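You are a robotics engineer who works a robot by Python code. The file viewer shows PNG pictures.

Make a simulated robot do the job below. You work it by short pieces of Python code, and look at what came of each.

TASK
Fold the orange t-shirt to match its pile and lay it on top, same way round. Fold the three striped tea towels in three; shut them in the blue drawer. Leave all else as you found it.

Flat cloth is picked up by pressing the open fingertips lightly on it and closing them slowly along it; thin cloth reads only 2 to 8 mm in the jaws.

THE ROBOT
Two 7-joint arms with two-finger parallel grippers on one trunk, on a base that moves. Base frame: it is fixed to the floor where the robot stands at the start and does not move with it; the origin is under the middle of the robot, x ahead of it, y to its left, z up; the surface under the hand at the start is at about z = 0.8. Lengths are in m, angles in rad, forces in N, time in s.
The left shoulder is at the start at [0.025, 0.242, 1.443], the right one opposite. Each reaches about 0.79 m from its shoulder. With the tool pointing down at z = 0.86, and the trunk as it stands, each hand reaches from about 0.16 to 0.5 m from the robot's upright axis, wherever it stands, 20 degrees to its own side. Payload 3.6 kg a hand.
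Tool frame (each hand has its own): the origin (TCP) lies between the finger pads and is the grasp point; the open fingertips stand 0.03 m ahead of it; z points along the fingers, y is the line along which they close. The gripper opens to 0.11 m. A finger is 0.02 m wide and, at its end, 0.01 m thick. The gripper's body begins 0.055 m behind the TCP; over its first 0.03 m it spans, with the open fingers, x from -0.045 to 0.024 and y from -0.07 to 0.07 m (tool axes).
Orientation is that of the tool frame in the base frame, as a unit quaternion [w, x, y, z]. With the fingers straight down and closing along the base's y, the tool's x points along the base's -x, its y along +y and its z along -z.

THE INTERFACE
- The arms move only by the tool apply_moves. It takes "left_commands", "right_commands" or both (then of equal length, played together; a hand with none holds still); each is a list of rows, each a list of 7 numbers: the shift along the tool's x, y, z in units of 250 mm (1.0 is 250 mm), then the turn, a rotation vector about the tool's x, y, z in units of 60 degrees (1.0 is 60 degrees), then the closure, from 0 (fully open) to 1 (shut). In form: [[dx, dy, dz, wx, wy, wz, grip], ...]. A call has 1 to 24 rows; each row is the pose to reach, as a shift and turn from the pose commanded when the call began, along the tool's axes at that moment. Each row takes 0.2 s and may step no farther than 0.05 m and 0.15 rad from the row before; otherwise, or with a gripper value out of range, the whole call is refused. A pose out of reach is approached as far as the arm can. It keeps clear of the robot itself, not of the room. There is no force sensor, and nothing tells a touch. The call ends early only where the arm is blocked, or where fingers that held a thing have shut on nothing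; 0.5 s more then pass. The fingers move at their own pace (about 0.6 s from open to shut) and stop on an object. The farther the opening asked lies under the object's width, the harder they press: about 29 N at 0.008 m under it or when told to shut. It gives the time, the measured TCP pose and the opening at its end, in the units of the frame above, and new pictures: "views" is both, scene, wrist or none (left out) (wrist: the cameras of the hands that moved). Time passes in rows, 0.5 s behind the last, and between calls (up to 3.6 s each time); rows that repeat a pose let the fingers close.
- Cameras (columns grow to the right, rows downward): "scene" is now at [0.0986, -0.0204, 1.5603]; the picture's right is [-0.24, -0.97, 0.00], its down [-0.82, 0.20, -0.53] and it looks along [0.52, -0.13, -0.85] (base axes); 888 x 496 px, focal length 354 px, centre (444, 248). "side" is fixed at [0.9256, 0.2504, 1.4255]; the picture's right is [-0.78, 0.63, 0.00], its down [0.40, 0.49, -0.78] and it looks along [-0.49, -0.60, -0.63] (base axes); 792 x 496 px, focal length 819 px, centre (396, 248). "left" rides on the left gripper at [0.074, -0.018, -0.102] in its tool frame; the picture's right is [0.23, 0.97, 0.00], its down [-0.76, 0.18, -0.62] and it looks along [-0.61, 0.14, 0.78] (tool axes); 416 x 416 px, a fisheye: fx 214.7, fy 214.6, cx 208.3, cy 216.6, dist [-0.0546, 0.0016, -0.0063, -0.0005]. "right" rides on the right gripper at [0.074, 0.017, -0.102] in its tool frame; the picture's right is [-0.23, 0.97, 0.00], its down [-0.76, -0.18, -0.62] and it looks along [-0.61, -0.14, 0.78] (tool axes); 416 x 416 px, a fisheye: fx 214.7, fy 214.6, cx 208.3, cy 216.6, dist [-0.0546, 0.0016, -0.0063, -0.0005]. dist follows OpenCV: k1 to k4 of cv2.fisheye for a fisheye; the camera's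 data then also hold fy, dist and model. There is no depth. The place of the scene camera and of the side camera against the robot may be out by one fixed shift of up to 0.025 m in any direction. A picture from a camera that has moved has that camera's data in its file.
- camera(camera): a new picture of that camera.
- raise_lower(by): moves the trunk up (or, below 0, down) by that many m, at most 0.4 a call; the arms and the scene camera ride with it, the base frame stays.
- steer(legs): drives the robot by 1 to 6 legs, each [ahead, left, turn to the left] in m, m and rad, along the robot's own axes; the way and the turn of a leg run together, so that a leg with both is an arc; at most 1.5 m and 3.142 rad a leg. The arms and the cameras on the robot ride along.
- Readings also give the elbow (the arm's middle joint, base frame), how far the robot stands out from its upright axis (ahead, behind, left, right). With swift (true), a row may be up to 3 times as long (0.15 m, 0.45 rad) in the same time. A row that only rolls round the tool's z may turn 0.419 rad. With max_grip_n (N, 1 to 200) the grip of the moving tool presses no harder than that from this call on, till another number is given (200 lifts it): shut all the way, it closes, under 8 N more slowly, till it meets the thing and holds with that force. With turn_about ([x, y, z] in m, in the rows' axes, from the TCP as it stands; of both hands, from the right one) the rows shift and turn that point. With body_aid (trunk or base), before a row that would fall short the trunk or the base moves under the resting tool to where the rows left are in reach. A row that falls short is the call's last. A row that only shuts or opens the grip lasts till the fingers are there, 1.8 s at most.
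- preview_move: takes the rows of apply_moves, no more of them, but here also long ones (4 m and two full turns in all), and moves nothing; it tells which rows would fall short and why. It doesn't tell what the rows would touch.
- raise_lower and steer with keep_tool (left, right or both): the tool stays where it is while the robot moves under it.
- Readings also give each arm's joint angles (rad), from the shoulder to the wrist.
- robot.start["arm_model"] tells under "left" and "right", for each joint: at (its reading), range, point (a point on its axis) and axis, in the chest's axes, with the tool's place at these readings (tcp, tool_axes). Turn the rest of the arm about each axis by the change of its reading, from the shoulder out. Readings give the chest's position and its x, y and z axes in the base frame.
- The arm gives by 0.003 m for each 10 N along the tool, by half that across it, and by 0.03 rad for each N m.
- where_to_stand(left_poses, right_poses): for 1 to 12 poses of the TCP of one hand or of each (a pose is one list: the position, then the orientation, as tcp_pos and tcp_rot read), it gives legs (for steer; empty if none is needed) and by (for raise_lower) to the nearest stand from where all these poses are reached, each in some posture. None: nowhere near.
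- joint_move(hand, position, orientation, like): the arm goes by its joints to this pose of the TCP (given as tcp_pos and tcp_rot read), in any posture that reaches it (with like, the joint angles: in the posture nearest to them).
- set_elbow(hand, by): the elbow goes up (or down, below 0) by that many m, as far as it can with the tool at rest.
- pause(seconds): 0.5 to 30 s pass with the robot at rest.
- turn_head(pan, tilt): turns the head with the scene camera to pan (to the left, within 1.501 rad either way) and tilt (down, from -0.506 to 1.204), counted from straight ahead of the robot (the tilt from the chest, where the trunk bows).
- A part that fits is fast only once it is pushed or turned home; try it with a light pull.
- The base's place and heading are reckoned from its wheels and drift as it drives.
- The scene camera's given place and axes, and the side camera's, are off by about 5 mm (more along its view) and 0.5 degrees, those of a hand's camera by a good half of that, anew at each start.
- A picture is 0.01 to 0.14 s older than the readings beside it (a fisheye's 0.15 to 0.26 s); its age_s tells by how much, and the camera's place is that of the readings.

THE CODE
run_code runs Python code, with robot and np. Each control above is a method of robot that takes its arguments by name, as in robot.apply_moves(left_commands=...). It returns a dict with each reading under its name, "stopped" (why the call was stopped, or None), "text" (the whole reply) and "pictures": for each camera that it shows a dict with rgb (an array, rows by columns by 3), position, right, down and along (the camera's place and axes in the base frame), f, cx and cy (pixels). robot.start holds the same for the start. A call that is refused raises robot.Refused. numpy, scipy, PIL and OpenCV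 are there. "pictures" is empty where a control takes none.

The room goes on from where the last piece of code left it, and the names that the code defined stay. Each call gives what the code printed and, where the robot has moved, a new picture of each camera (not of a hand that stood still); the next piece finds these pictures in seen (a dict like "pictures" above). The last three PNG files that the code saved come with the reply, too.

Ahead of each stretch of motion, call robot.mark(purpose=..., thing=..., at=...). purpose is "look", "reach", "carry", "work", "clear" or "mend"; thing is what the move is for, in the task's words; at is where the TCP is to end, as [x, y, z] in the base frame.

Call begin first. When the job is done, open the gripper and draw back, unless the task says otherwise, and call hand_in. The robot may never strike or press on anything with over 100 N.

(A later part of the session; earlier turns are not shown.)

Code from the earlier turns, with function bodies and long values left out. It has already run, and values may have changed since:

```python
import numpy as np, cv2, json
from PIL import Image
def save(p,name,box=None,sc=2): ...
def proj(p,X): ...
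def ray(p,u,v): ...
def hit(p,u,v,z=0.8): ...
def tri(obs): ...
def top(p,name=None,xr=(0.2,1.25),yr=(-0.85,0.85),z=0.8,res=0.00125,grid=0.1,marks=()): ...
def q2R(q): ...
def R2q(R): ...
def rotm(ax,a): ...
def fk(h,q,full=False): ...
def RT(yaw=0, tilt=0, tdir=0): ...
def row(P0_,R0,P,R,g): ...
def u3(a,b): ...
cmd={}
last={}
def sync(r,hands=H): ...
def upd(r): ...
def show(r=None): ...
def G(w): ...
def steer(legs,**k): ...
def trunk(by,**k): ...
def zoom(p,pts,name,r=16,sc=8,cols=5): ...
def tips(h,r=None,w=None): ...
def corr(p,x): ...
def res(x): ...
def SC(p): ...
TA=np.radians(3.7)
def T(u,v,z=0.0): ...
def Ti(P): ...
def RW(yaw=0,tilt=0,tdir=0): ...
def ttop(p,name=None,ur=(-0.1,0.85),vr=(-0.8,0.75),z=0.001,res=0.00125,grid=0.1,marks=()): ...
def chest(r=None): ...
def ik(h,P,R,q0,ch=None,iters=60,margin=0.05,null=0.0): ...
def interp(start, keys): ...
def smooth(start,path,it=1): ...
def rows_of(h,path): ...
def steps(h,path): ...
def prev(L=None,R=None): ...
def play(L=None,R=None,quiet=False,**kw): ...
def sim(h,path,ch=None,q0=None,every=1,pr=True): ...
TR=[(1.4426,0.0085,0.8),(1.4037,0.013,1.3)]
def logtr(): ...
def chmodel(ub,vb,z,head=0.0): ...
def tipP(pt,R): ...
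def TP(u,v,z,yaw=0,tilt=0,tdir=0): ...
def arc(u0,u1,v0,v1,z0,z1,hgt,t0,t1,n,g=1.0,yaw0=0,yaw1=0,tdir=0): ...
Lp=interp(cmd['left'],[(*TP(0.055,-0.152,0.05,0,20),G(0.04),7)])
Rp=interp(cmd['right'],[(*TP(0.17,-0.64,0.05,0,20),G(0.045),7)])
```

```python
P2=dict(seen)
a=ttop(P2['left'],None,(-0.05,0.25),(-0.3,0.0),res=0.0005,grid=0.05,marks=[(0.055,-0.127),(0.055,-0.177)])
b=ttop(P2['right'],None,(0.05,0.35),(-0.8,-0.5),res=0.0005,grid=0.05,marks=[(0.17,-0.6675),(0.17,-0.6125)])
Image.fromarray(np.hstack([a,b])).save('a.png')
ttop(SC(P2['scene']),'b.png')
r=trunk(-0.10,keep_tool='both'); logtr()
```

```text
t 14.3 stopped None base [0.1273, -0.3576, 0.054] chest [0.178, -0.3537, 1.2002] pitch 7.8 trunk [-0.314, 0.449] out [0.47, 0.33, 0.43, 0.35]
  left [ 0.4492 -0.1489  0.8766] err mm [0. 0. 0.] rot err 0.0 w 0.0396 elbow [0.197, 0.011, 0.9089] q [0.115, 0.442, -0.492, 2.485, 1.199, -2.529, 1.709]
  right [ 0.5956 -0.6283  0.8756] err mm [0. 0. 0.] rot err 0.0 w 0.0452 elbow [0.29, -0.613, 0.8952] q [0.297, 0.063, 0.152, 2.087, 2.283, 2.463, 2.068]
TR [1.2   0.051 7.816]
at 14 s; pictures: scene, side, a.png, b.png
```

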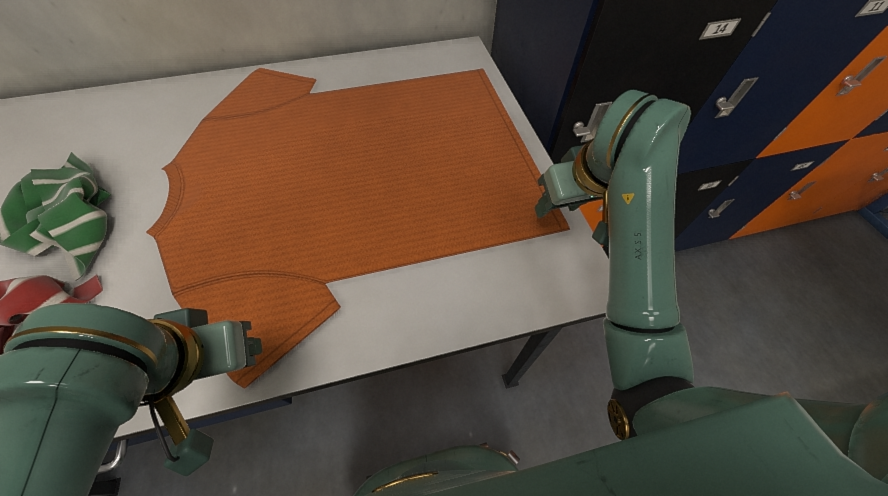

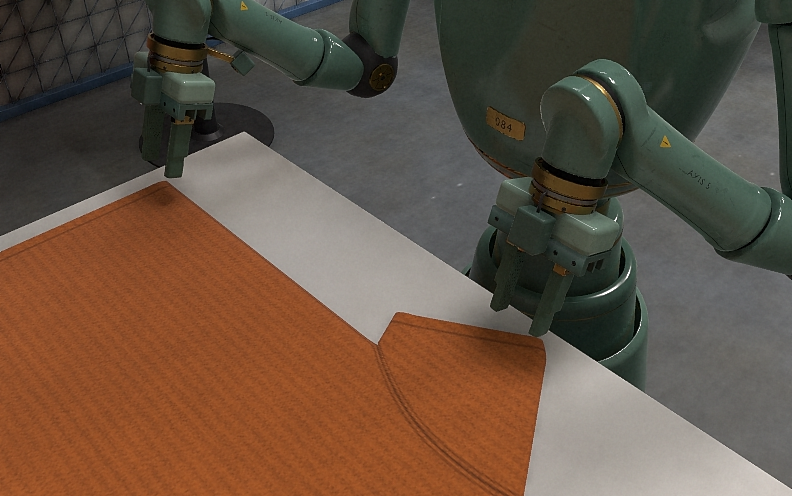

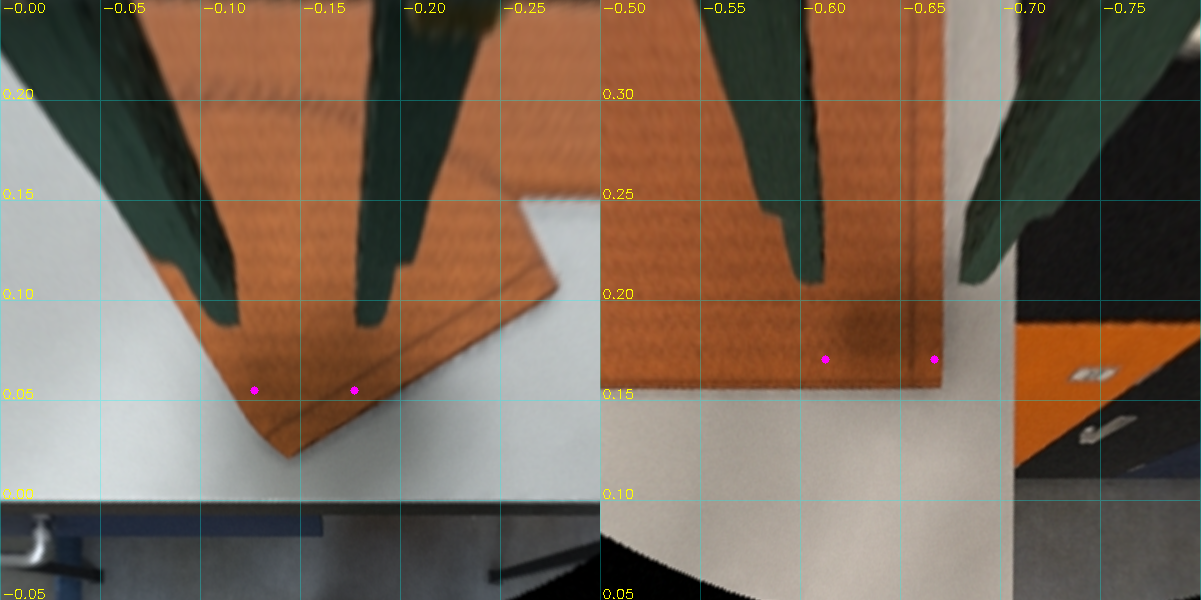

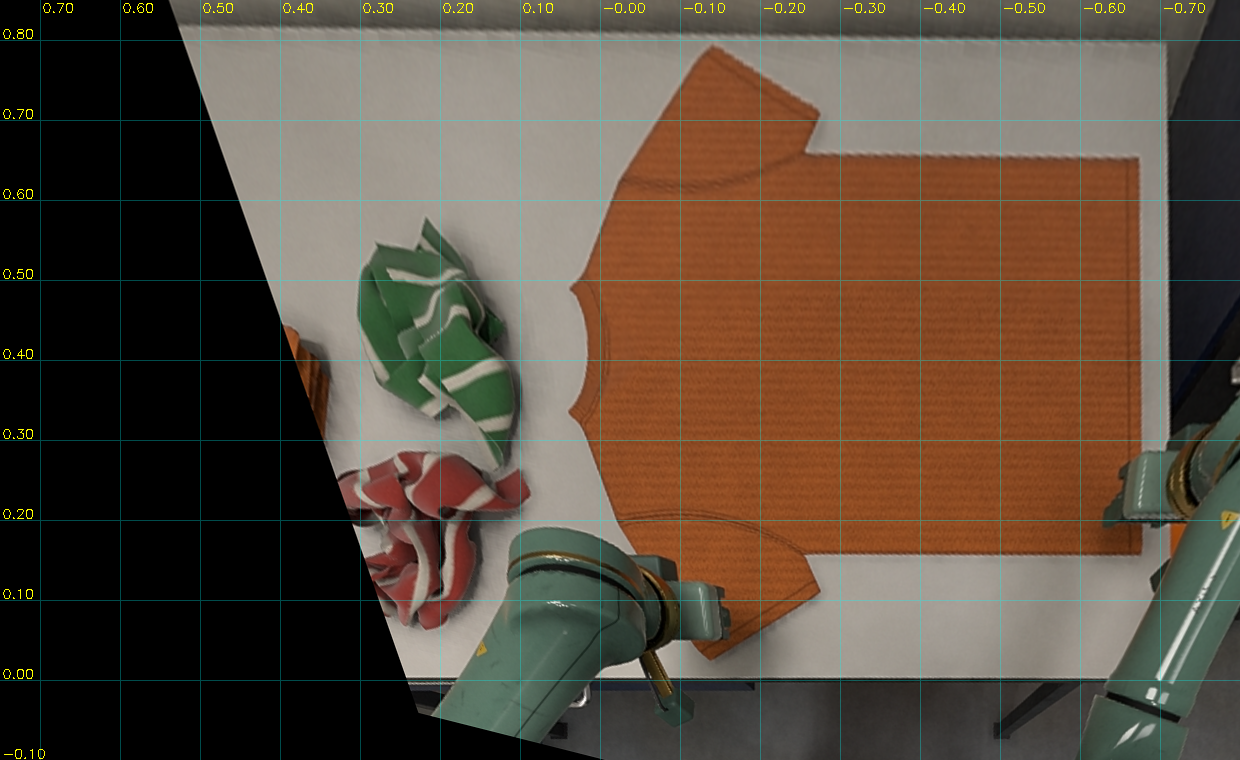

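```python
logtr()
Lp=interp(cmd['left'],[(*TP(0.062,-0.151,0.015,0,20),None,2),(*TP(0.062,-0.151,0.002,0,20),None,3)])
Rp=interp(cmd['right'],[(*TP(0.176,-0.636,0.015,0,20),None,2),(*TP(0.176,-0.636,0.002,0,20),None,3)])
play(Lp,Rp)
```

```text
TR [1.2   0.051 7.816]
t 15.7 stopped None base [0.1273, -0.3576, 0.054] chest [0.1762, -0.3533, 1.201] pitch 7.7 trunk [-0.314, 0.449] out [0.48, 0.33, 0.46, 0.35]
  left [ 0.4553 -0.147   0.8338] err mm [-0.1  0.3  5.6] rot err 0.013 w 0.0396 elbow [0.185, 0.0321, 0.9201] q [0.079, 0.525, -0.555, 2.37, 0.927, -2.15, 1.518]
  right [ 0.6001 -0.6241  0.8339] err mm [-0.3 -0.1  5.7] rot err 0.008 w 0.0452 elbow [0.2769, -0.5751, 0.8929] q [0.26, -0.068, 0.222, 1.99, 2.358, 2.182, 2.136]
at 16 s; pictures: scene, right, left, side
```

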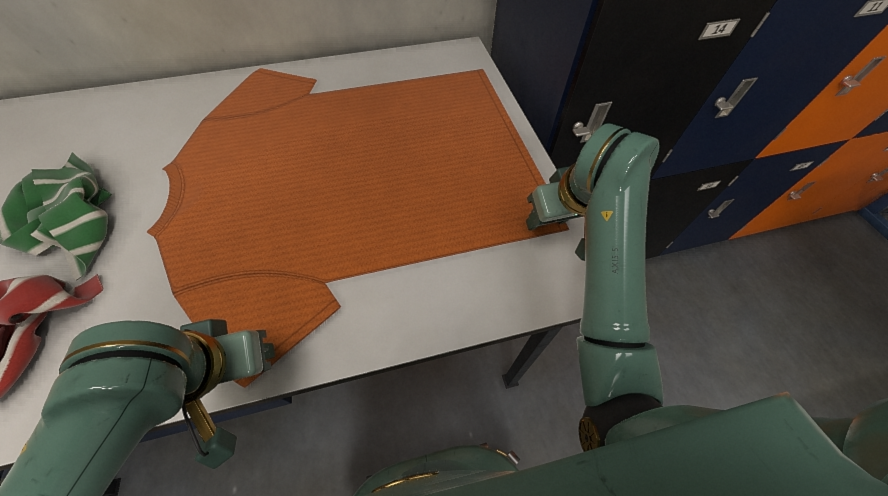

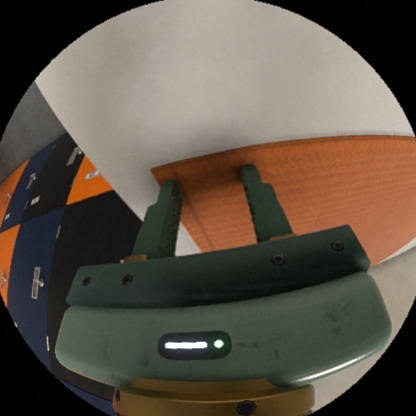

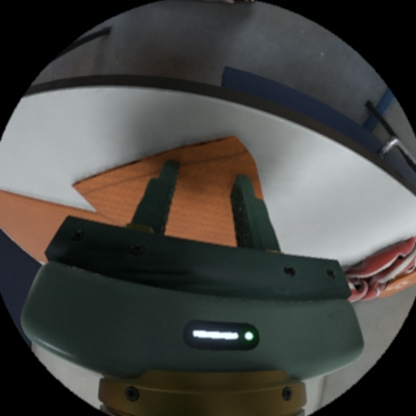

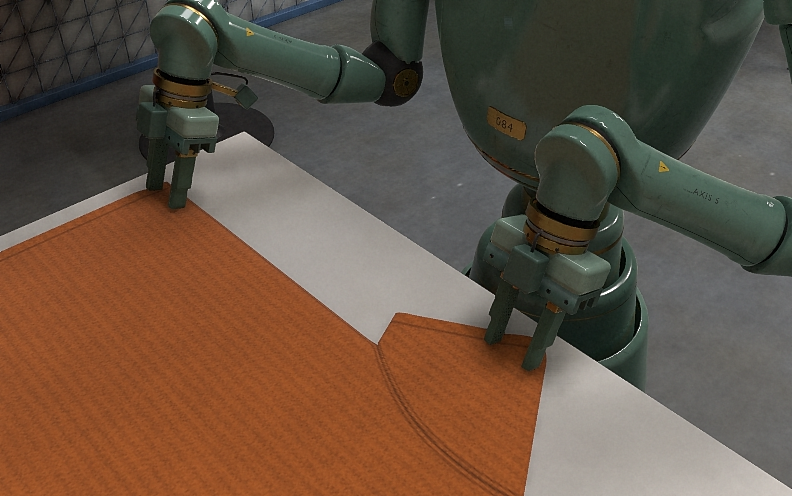

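```python
ZT=0.800
def up(h,dz): return cmd[h][0]+np.array([0,0,dz])
Lp=interp(cmd['left'],[(up('left',0.0035),None,None,1),(None,None,1.0,8),(None,None,1.0,1)])
Rp=interp(cmd['right'],[(up('right',0.0035),None,None,1),(None,None,1.0,8),(None,None,1.0,1)])
play(Lp,Rp)
```

```text
t 23.8 stopped None base [0.1273, -0.3576, 0.054] chest [0.1771, -0.3534, 1.2005] pitch 7.8 trunk [-0.314, 0.449] out [0.48, 0.33, 0.46, 0.35]
  left [ 0.4554 -0.1475  0.834 ] err mm [ 0.  -0.2  2.3] rot err 0.009 w 0.003 elbow [0.1861, 0.0309, 0.9191] q [0.082, 0.52, -0.55, 2.37, 0.946, -2.164, 1.52]
  right [ 0.6001 -0.6236  0.8342] err mm [-0.3  0.4  2.5] rot err 0.008 w 0.0059 elbow [0.2772, -0.575, 0.892] q [0.26, -0.068, 0.222, 1.995, 2.354, 2.189, 2.131]
at 24 s; pictures: scene, right, left, side
```

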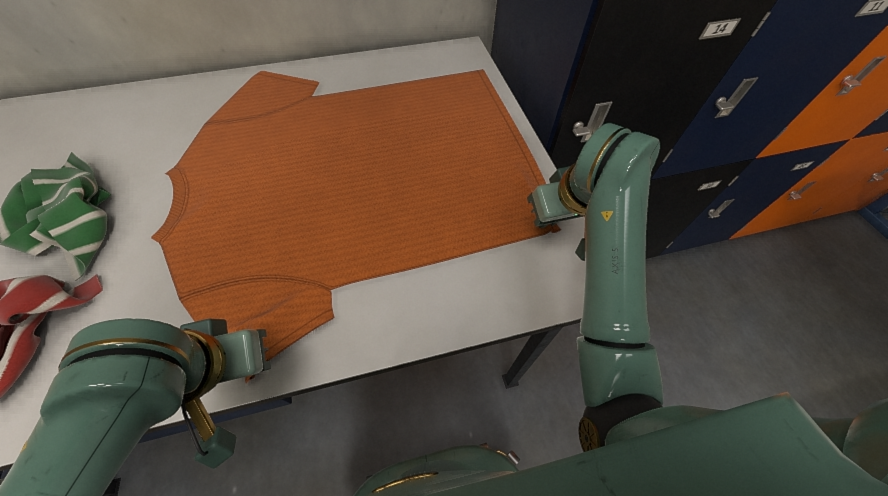

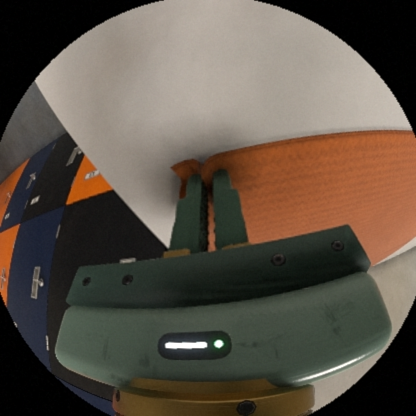

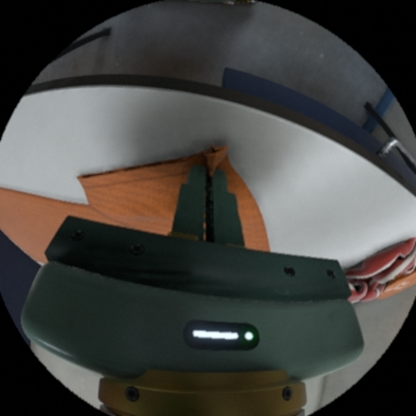

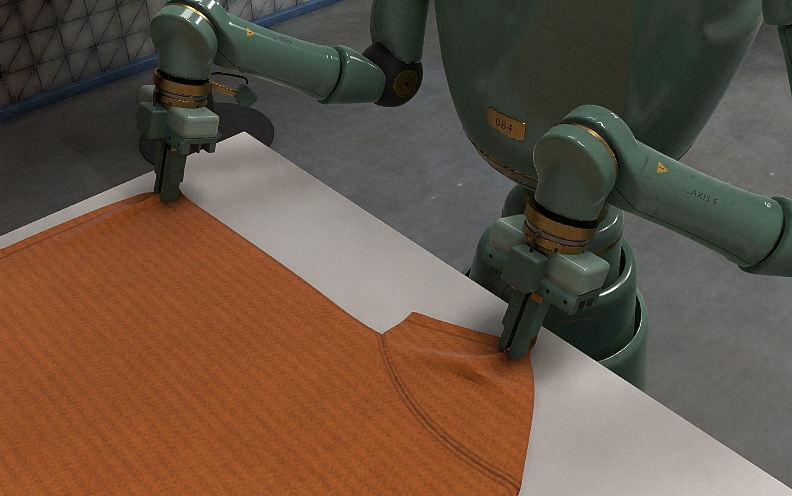

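```python
ttop(SC(seen['scene']),'a.png',z=0.002,ur=(-0.05,0.85),vr=(-0.8,0.2),res=0.001)
Lp=arc(0.062,0.468,-0.151,-0.160,0.006,0.02,0.14,20,42,18)
Rp=arc(0.176,0.358,-0.636,-0.625,0.006,0.018,0.065,20,25,18)
sim('left',Lp,every=3); sim('right',Rp,every=3)
prev(Lp,Rp)
```

```text
left 0 [ 0.12  0.51 -0.54  2.43  1.04 -2.3   1.6 ] err 0.0 0.0 elbow [-0.2   0.04  0.12]
left 3 [ 0.57  0.71 -0.77  2.44  1.41 -2.38  1.97] err 0.0 0.0 elbow [-0.09  0.09  0.18]
left 6 [ 0.87  0.69 -0.82  2.22  1.46 -2.25  1.84] err 0.0 0.0 elbow [-0.03  0.08  0.22]
left 9 [ 0.99  0.55 -0.8   1.84  1.25 -2.02  1.5 ] err 0.0 0.0 elbow [0.01 0.05 0.23]
left 12 [ 1.07  0.39 -0.82  1.4   0.99 -1.63  1.15] err 0.0 0.0 elbow [0.03 0.   0.24]
left 15 [ 1.13  0.25 -0.88  0.95  0.79 -1.18  0.91] err 0.0 0.0 elbow [ 0.05 -0.04  0.25]
left 17 [ 1.13  0.18 -0.94  0.71  0.68 -0.91  0.83] err 0.0 0.0 elbow [ 0.05 -0.07  0.24]
right 0 [ 0.28 -0.06  0.22  2.01  2.32  2.25  2.09] err 0.0 0.0 elbow [-0.15 -0.57  0.09]
right 3 [ 0.38 -0.05  0.21  2.    2.23  2.38  2.02] err 0.0 0.0 elbow [-0.12 -0.57  0.1 ]
right 6 [ 0.51 -0.06  0.21  1.89  2.18  2.39  2.  ] err 0.0 0.0 elbow [-0.08 -0.57  0.12]
right 9 [ 0.65 -0.11  0.25  1.71  2.2   2.24  2.06] err 0.0 0.0 elbow [-0.05 -0.56  0.14]
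right 12 [ 0.75 -0.14  0.31  1.49  2.27  2.02  2.17] err 0.0 0.0 elbow [-0.02 -0.55  0.16]
right 15 [ 0.81 -0.17  0.38  1.32  2.33  1.8   2.25] err 0.0 0.0 elbow [-0.01 -0.54  0.17]
right 17 [ 0.81 -0.19  0.43  1.25  2.36  1.68  2.28] err 0.0 0.0 elbow [-0.01 -0.54  0.17]
left 18 steps [0.035 0.021]
right 18 steps [0.016 0.005]
every row is in reach
at 24 s; pictures: scene, side, a.png
```

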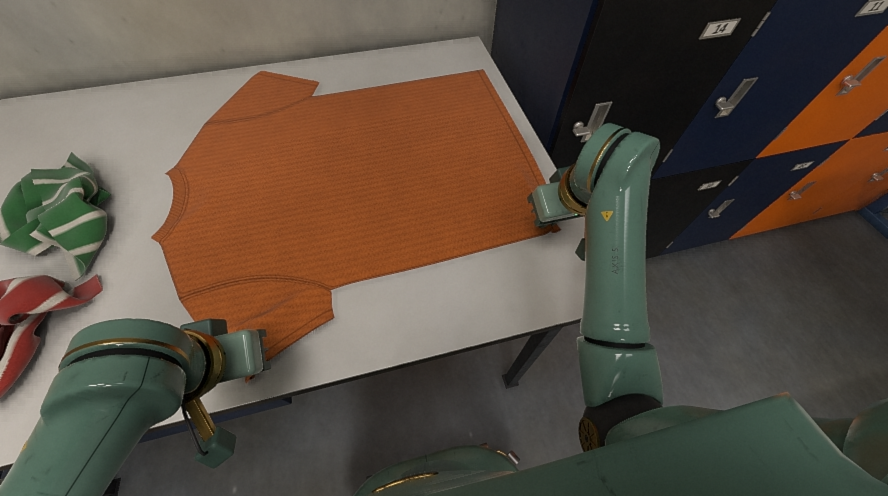

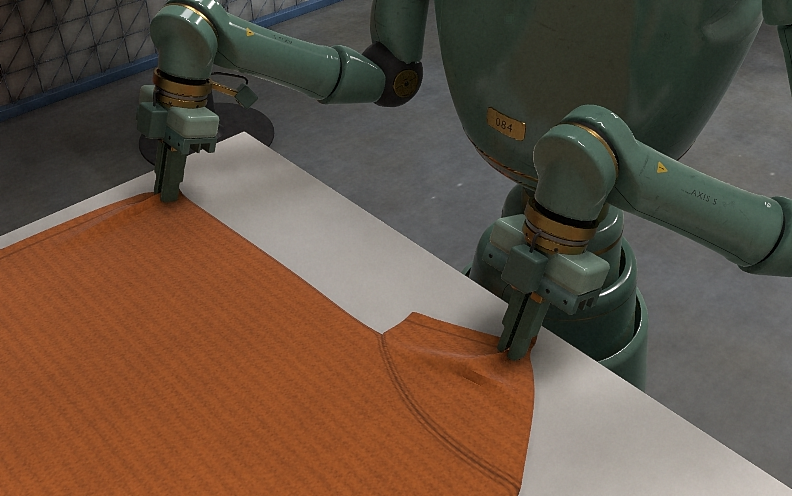

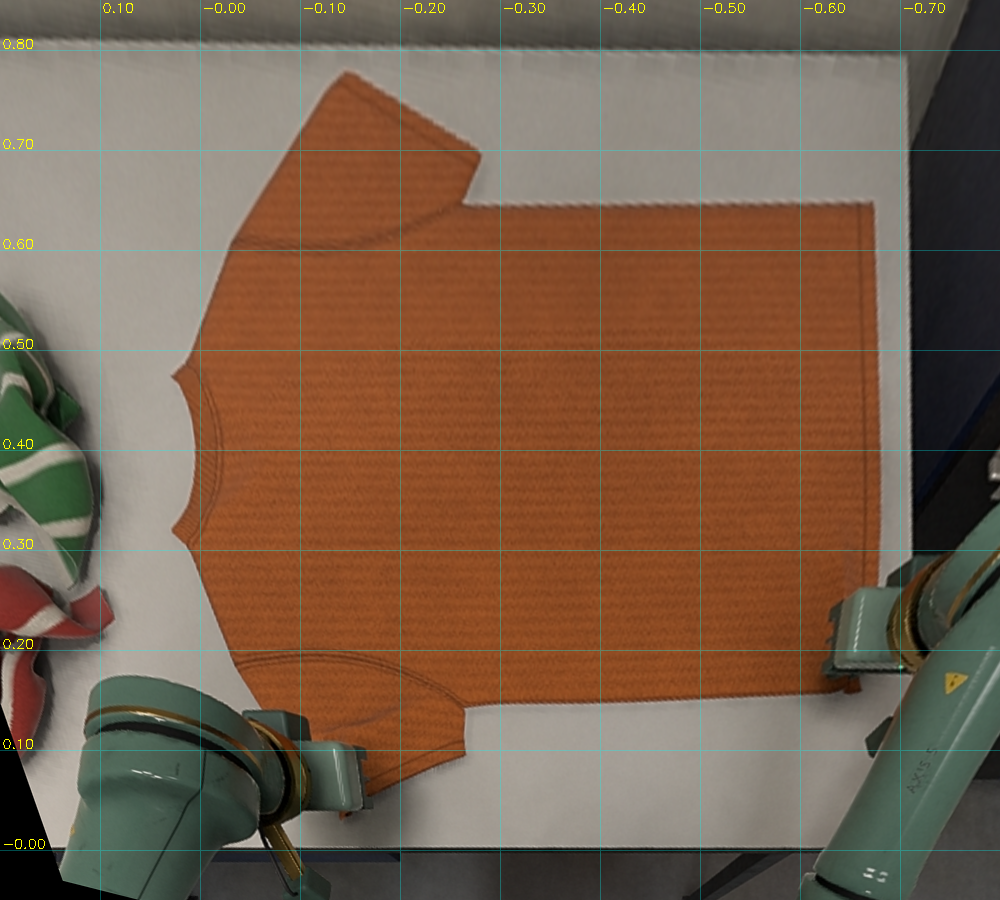

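```python
robot.mark(purpose='work',thing='orange t-shirt',at=list(T(0.452,-0.16,0.04)))
Lp=arc(0.062,0.452,-0.153,-0.162,0.008,0.022,0.135,20,40,20)
Rp=arc(0.176,0.350,-0.634,-0.630,0.008,0.018,0.06,20,22,20)
play(Lp,Rp)
```

```text
t 28.3 stopped None base [0.1273, -0.3576, 0.054] chest [0.1781, -0.3534, 1.2002] pitch 7.8 trunk [-0.314, 0.449] out [0.74, 0.33, 0.36, 0.34]
  left [ 0.8365 -0.1328  0.8448] err mm [ 0.2  0.9 -0.2] rot err 0.006 w 0.003 elbow [0.4379, -0.0581, 1.0219] q [1.038, 0.188, -0.77, 0.862, 0.632, -1.066, 0.829]
  right [ 0.7726 -0.6072  0.8464] err mm [-0.1 -0.4  0.6] rot err 0.008 w 0.0056 elbow [0.4209, -0.5621, 0.967] q [0.789, -0.089, 0.288, 1.253, 2.423, 1.798, 2.334]
at 28 s; pictures: scene, right, left, side
```

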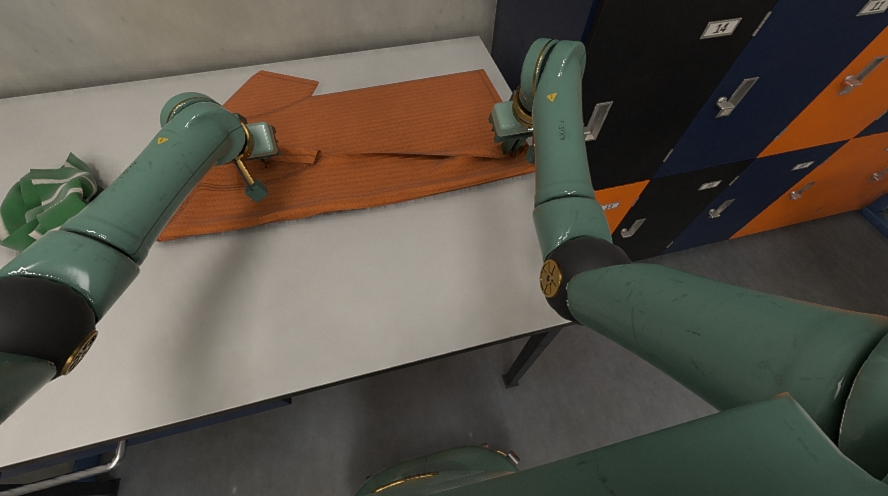

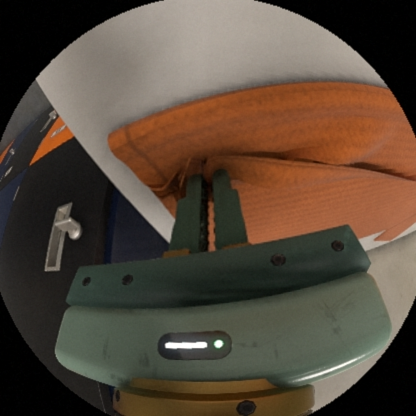

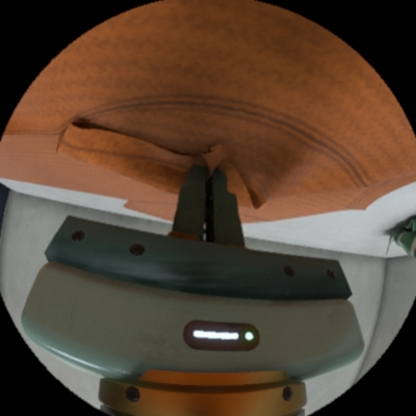

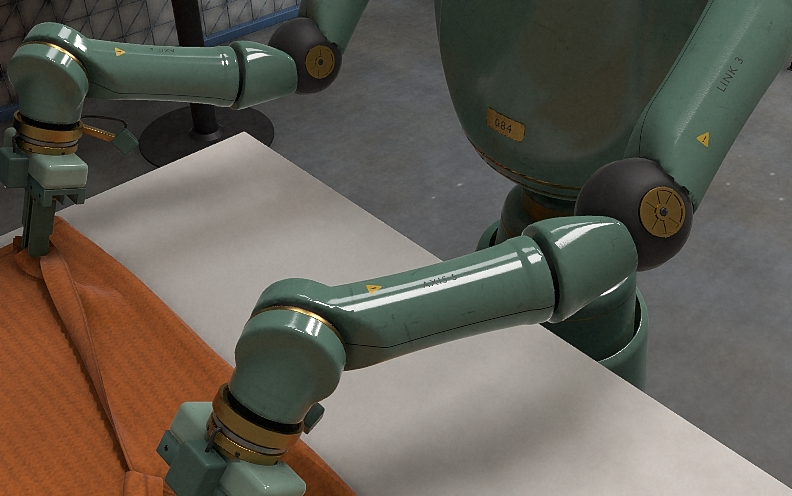

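```python
ttop(SC(seen['scene']),'a.png',z=0.004,ur=(0.1,0.85),vr=(-0.8,0.2),res=0.0008,grid=0.05)
save(seen['left'],'b.png',None,2.5); save(seen['side'],'c.png',(0,180,400,496),3)
```

```text
at 28 s; pictures: a.png, b.png, c.png
```

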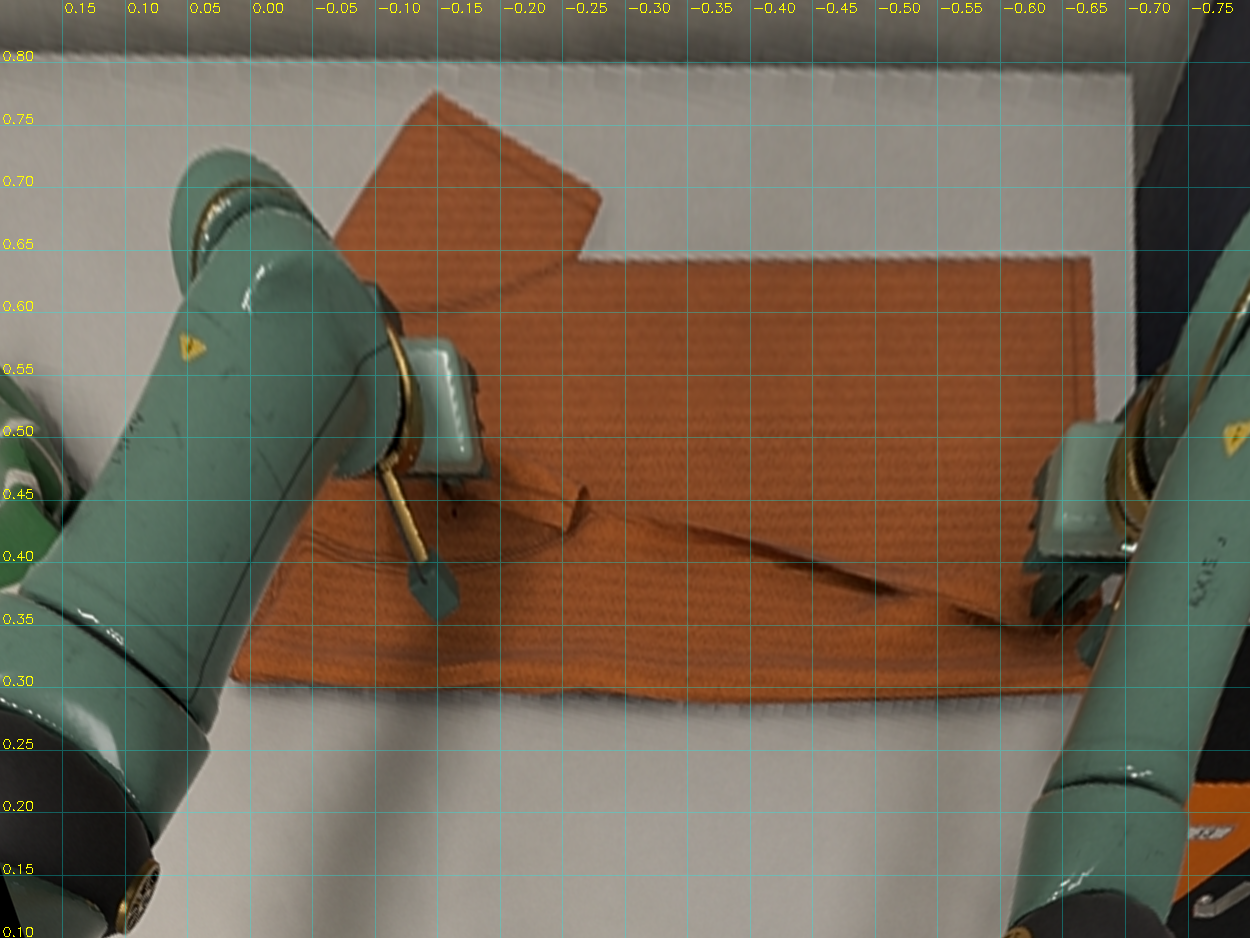

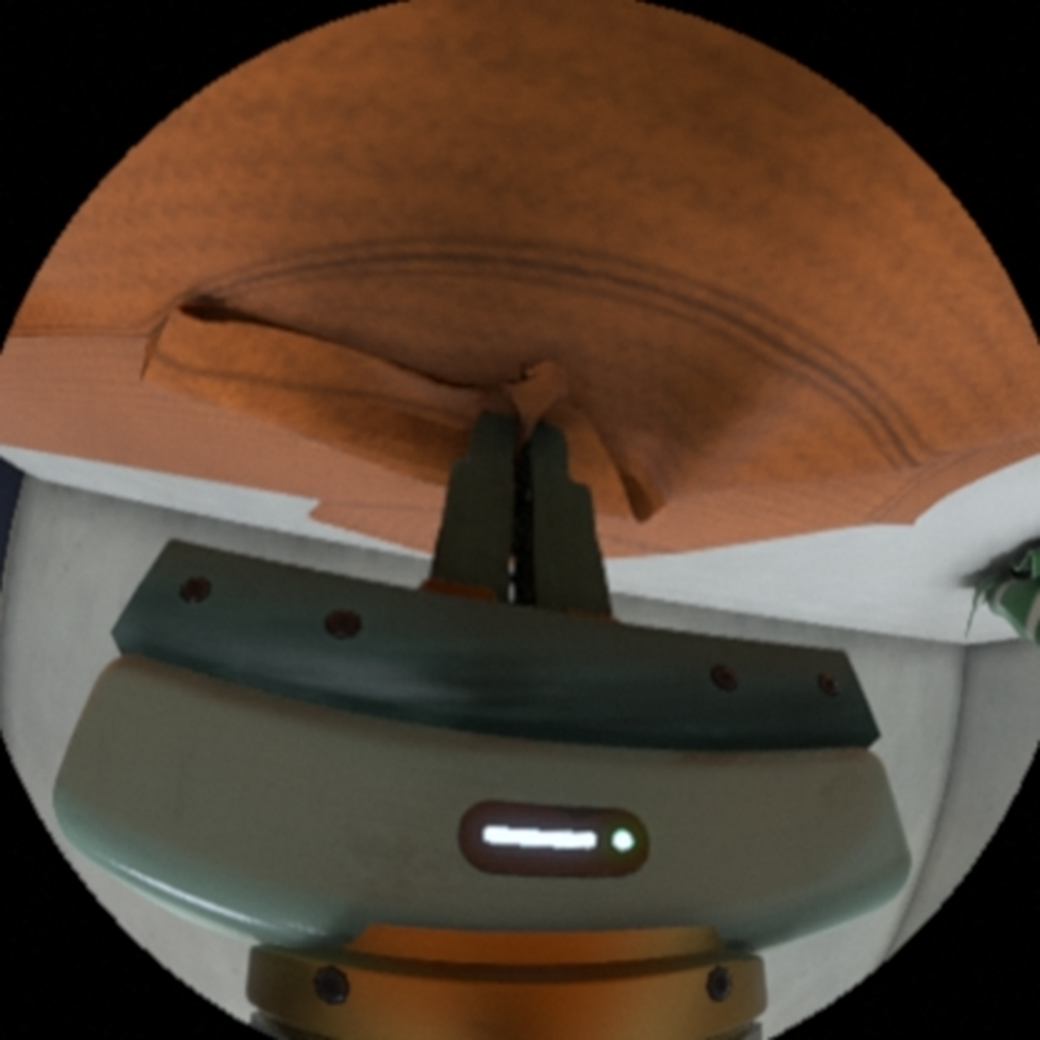

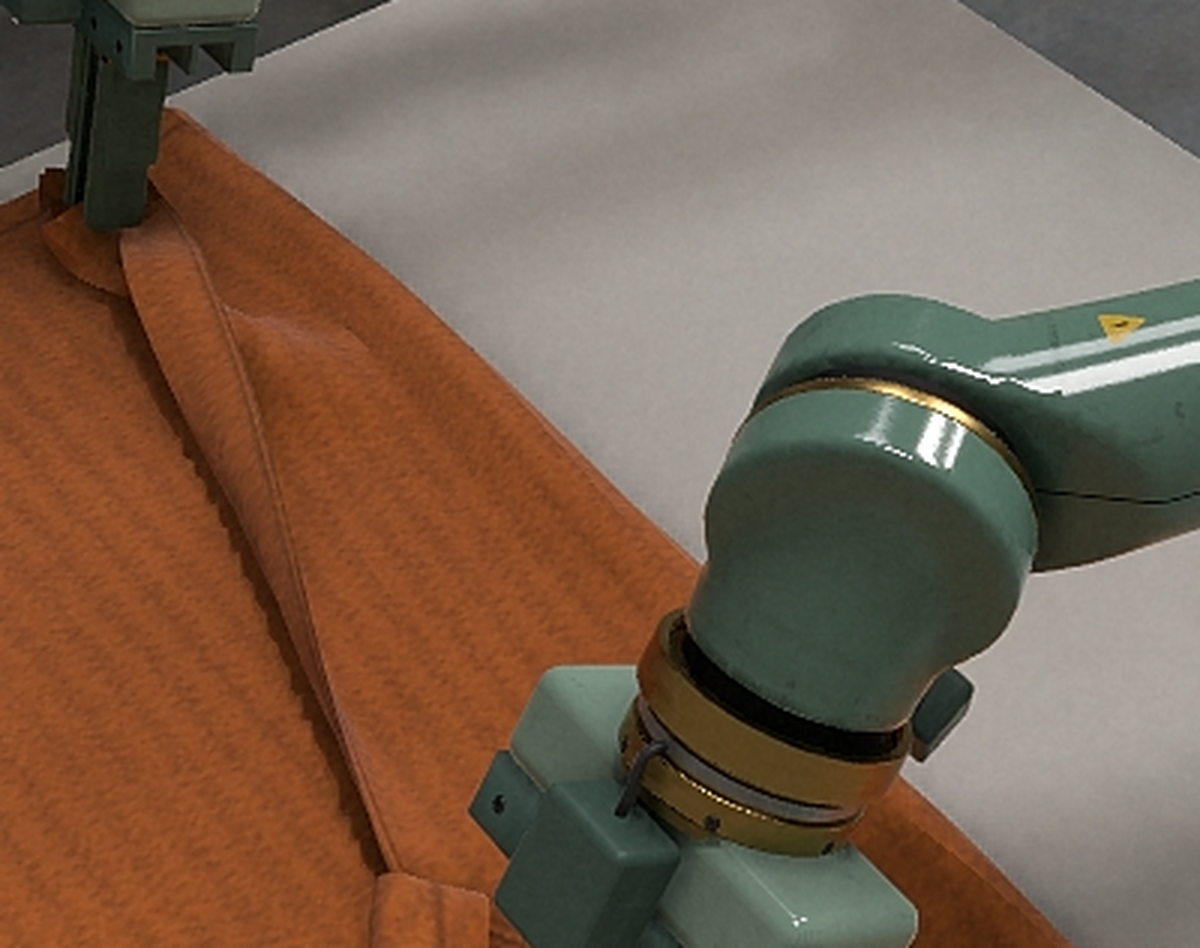

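```python
robot.mark(purpose='mend',thing='orange t-shirt',at=list(T(0.36,-0.16,0.08)))
Lp=interp(cmd['left'],[(*TP(0.38,-0.16,0.11,0,32),1,4),(*TP(0.24,-0.16,0.175,0,25),1,6),(*TP(0.30,-0.16,0.12,0,20),1,4),(*TP(0.355,-0.16,0.055,0,15),1,4)])
Rp=interp(cmd['right'],[(*TP(0.31,-0.63,0.05,0,18),1,4),(*TP(0.235,-0.63,0.072,0,12),1,6),(*TP(0.265,-0.63,0.055,0,5),1,4),(*TP(0.29,-0.63,0.035,0,0),1,4)])
Lp=smooth(cmd['left'],Lp); Rp=smooth(cmd['right'],Rp)
sim('left',Lp,every=3); sim('right',Rp,every=3)
if prev(Lp,Rp):
    play(Lp,Rp)
    p=robot.camera(camera='scene')['pictures']['scene']
    ttop(SC(p),'a.png',z=0.004,ur=(0.1,0.85),vr=(-0.8,0.2),res=0.0008,grid=0.05)
```

```text
left 0 [ 1.01  0.23 -0.74  1.04  0.7  -1.26  0.89] err 0.0 0.0 elbow [ 0.03 -0.05  0.22]
left 3 [ 0.96  0.31 -0.64  1.42  0.95 -1.77  1.1 ] err 0.0 0.0 elbow [ 0.02 -0.02  0.21]
left 6 [ 0.9   0.39 -0.61  1.74  1.22 -2.16  1.4 ] err 0.0 0.0 elbow [0.01 0.   0.2 ]
left 9 [ 1.01  0.57 -0.78  1.97  1.59 -2.33  1.77] err 0.0 0.0 elbow [0.01 0.05 0.24]
left 12 [ 1.05  0.52 -0.84  1.75  1.48 -2.14  1.57] err 0.0 0.0 elbow [0.02 0.04 0.24]
left 15 [ 1.07  0.42 -0.86  1.42  1.36 -1.96  1.32] err 0.0 0.0 elbow [0.03 0.01 0.24]
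left 17 [ 1.11  0.32 -0.87  1.15  1.28 -1.81  1.14] err 0.0 0.0 elbow [ 0.05 -0.02  0.24]
right 0 [ 0.78 -0.11  0.3   1.3   2.37  1.87  2.27] err 0.0 0.0 elbow [-0.01 -0.56  0.17]
right 3 [ 0.74 -0.1   0.27  1.46  2.23  2.13  2.14] err 0.0 0.0 elbow [-0.02 -0.56  0.16]
right 6 [ 0.68 -0.07  0.22  1.62  2.1   2.39  1.99] err 0.0 0.0 elbow [-0.04 -0.57  0.15]
right 9 [ 0.65 -0.12  0.26  1.73  1.83  2.65  1.73] err 0.0 0.0 elbow [-0.04 -0.55  0.14]
right 12 [ 0.77 -0.21  0.39  1.54  1.74  2.54  1.71] err 0.0 0.0 elbow [-0.02 -0.53  0.17]
right 15 [ 0.87 -0.18  0.41  1.32  1.79  2.44  1.83] err 0.0 0.0 elbow [ 0.01 -0.54  0.19]
right 17 [ 0.93 -0.15  0.42  1.17  1.84  2.37  1.92] err 0.0 0.0 elbow [ 0.02 -0.55  0.2 ]
left 18 steps [0.028 0.035]
right 18 steps [0.013 0.031]
every row is in reach
t 32.5 stopped None base [0.1273, -0.3576, 0.054] chest [0.1777, -0.3534, 1.2006] pitch 7.8 trunk [-0.314, 0.449] out [0.66, 0.33, 0.37, 0.34]
  left [ 0.7505 -0.1362  0.884 ] err mm [-0.3  1.1  0. ] rot err 0.006 w 0.003 elbow [0.4331, -0.0381, 1.0217] q [1.025, 0.246, -0.658, 1.164, 1.157, -1.916, 1.098]
  right [ 0.7238 -0.6105  0.8652] err mm [-0.3 -0.5  0.2] rot err 0.005 w 0.0056 elbow [0.4421, -0.5979, 0.987] q [0.874, 0.047, 0.086, 1.171, 2.162, 2.463, 2.079]
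at 33 s; pictures: scene, right, left, side, a.png
```

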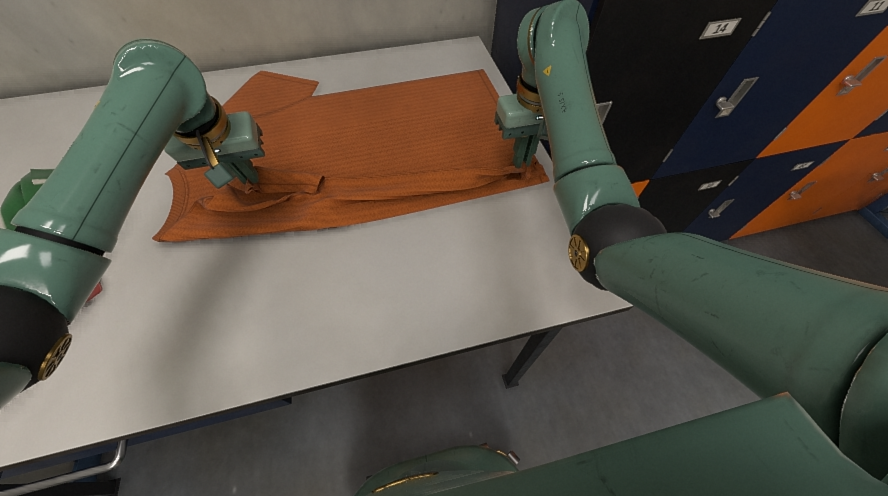

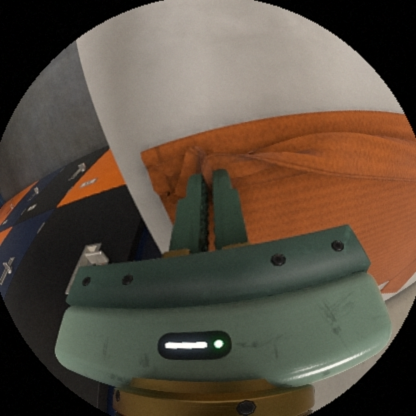

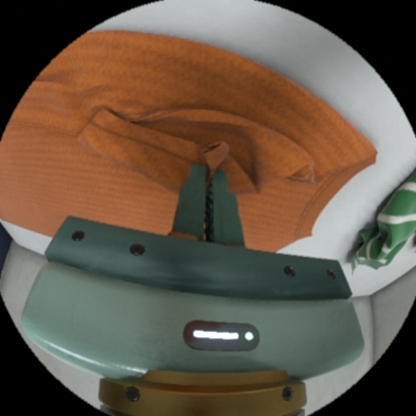

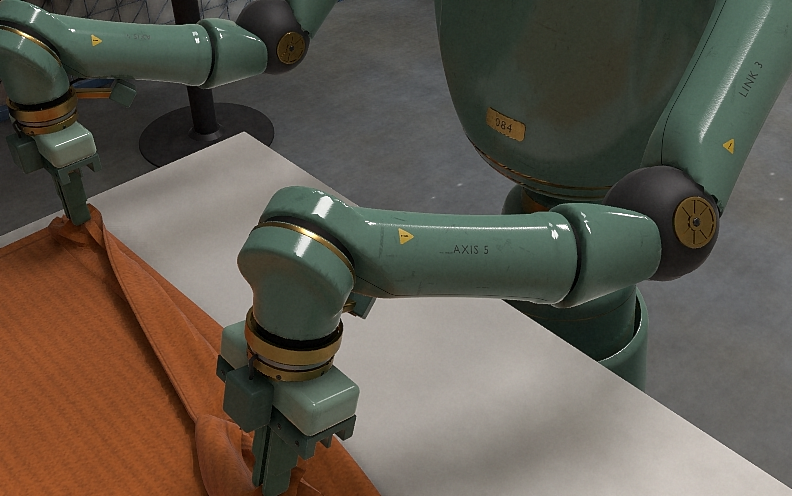

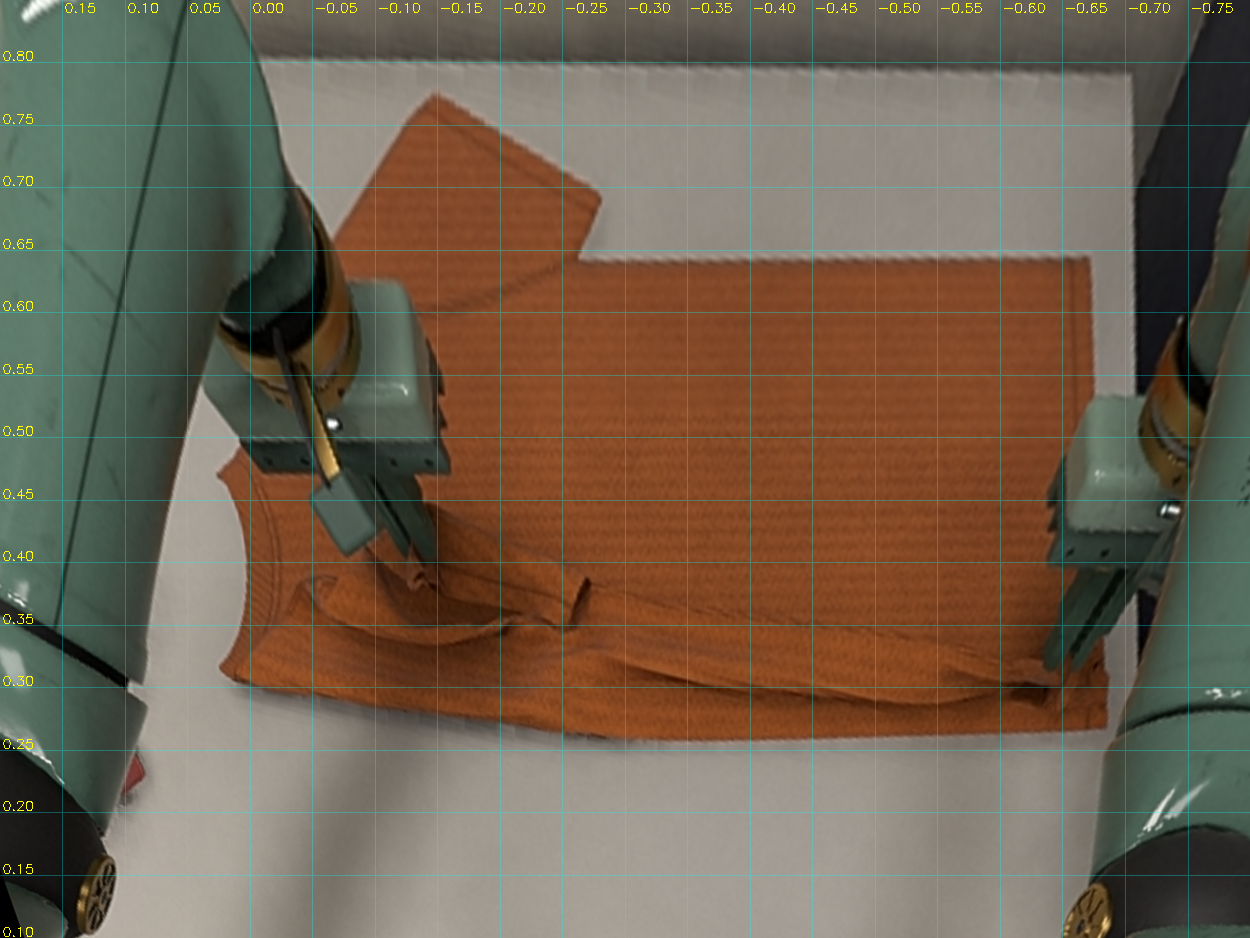

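```python
robot.mark(purpose='mend',thing='orange t-shirt',at=list(T(-0.06,-0.155,0.06)))
Lp=interp(cmd['left'],[(*TP(0.27,-0.158,0.15,0,22),1,4),(*TP(0.14,-0.155,0.13,0,22),1,4)])
Rp=interp(cmd['right'],[(*TP(0.245,-0.632,0.065,0,10),1,4),(*TP(0.19,-0.634,0.055,0,20),1,4)])
Lp=smooth(cmd['left'],Lp); Rp=smooth(cmd['right'],Rp)
if prev(Lp,Rp) and play(Lp,Rp):
    r=trunk(0.14,keep_tool='both'); logtr()
    Lp=interp(cmd['left'],[(*TP(0.03,-0.152,0.06,0,15),1,5),(*TP(-0.06,-0.152,0.025,0,10),1,6)])
    Rp=interp(cmd['right'],[(*TP(0.135,-0.636,0.025,0,20),1,5),(*TP(0.055,-0.636,0.010,0,20),1,6)])
    sim('left',Lp,every=5); sim('right',Rp,every=5)
    prev(Lp,Rp)
```

```text
left 8 steps [0.033 0.031]
right 8 steps [0.015 0.044]
every row is in reach
t 34.6 stopped None base [0.1273, -0.3576, 0.054] chest [0.1779, -0.3535, 1.2006] pitch 7.8 trunk [-0.314, 0.449] out [0.49, 0.33, 0.5, 0.35]
  left [ 0.5324 -0.1457  0.9574] err mm [-0.1  0.7 -0.4] rot err 0.006 w 0.003 elbow [0.341, 0.082, 1.0072] q [0.775, 0.693, -0.778, 2.347, 1.682, -2.48, 2.07]
  right [ 0.6136 -0.6217  0.8832] err mm [-0.7 -0.6  0. ] rot err 0.008 w 0.0056 elbow [0.308, -0.6041, 0.9] q [0.358, 0.037, 0.145, 2.039, 2.244, 2.464, 2.063]
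t 36.3 stopped None base [0.1273, -0.3576, 0.054] chest [0.1559, -0.3546, 1.2828] pitch 4.3 trunk [-0.396, 0.367] out [0.49, 0.33, 0.48, 0.35]
  left [ 0.5322 -0.1458  0.9573] err mm [0. 0. 0.] rot err 0.0 w 0.003 elbow [0.2811, 0.0598, 1.048] q [0.494, 0.62, -0.742, 2.159, 1.206, -2.129, 1.653]
  right [ 0.6141 -0.6207  0.8827] err mm [0. 0. 0.] rot err 0.0 w 0.0056 elbow [0.2781, -0.5549, 0.984] q [0.283, -0.136, 0.284, 1.784, 2.414, 1.96, 2.194]
TR [1.283 0.029 4.318]
left 0 [ 0.45  0.65 -0.77  2.19  1.18 -2.11  1.68] err 0.0 0.0 elbow [-0.12  0.07  0.25]
left 5 [ 0.23  0.75 -0.89  2.3   1.02 -1.99  1.74] err 0.0 0.0 elbow [-0.18  0.1   0.24]
left 10 [ 0.08  0.8  -0.98  2.36  0.87 -1.92  1.79] err 0.0 0.0 elbow [-0.22  0.11  0.25]
right 0 [ 0.25 -0.15  0.3   1.81  2.42  1.95  2.18] err 0.0 0.0 elbow [-0.16 -0.54  0.18]
right 5 [ 0.07 -0.19  0.33  1.94  2.49  1.87  2.16] err 0.0 0.0 elbow [-0.22 -0.53  0.17]
right 10 [-0.15 -0.21  0.34  2.1   2.59  1.8   2.17] err 0.0 0.0 elbow [-0.28 -0.52  0.18]
left 11 steps [0.025 0.025]
right 11 steps [0.014 0.001]
every row is in reach
at 36 s; pictures: scene, right, left, side
```

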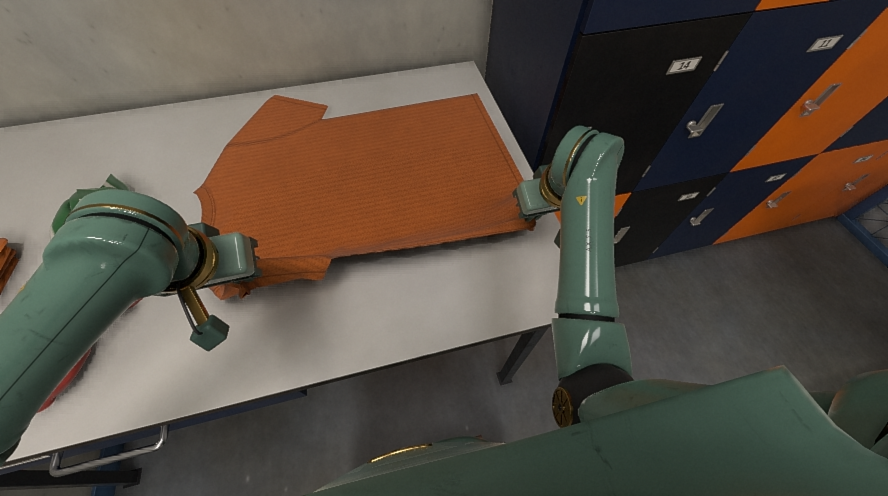

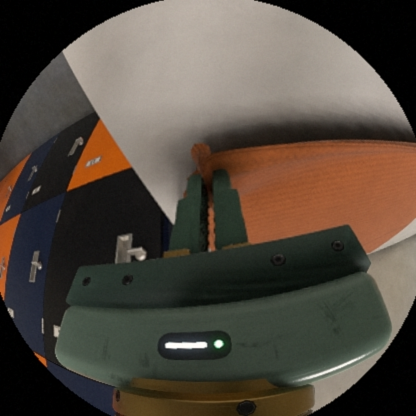

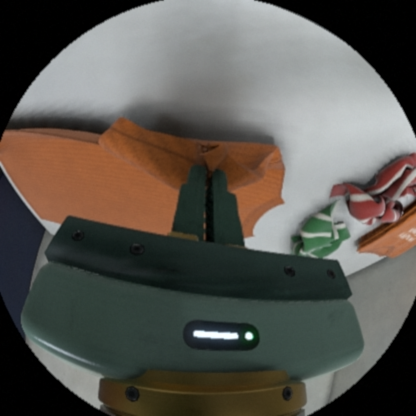

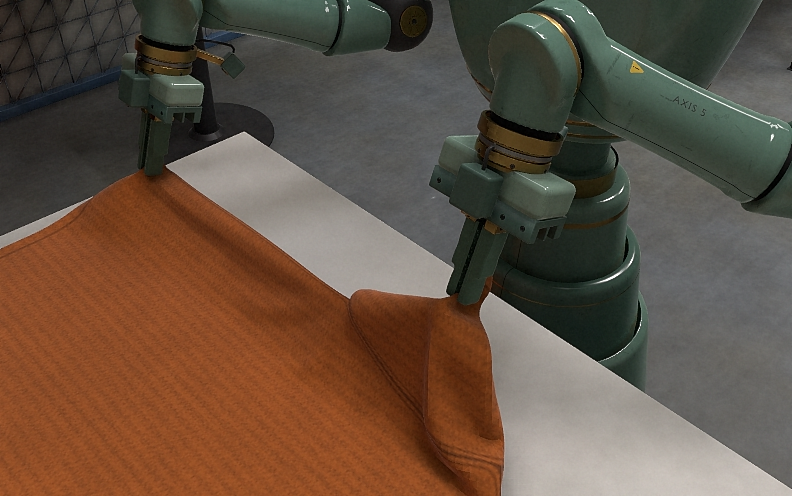

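```python
robot.mark(purpose='work',thing='orange t-shirt',at=list(T(-0.06,-0.152,0.055)))
play(Lp,Rp)
p=robot.camera(camera='scene')['pictures']['scene']
ttop(SC(p),'a.png',z=0.002,ur=(-0.15,0.75),vr=(-0.8,0.2),res=0.001,grid=0.05)
```

```text
t 39.0 stopped None base [0.1273, -0.3576, 0.054] chest [0.1561, -0.3546, 1.2827] pitch 4.3 trunk [-0.396, 0.367] out [0.36, 0.33, 0.52, 0.36]
  left [ 0.3385 -0.1559  0.8547] err mm [-0.2 -0.   0.2] rot err 0.004 w 0.003 elbow [0.1569, 0.0899, 1.0418] q [0.028, 0.778, -0.927, 2.363, 0.866, -1.937, 1.761]
  right [ 0.4795 -0.6326  0.8391] err mm [-0.2 -0.8  0.9] rot err 0.006 w 0.0059 elbow [0.134, -0.5819, 0.9732] q [-0.188, -0.073, 0.241, 2.101, 2.663, 1.803, 2.321]
at 39 s; pictures: scene, right, left, side, a.png
```

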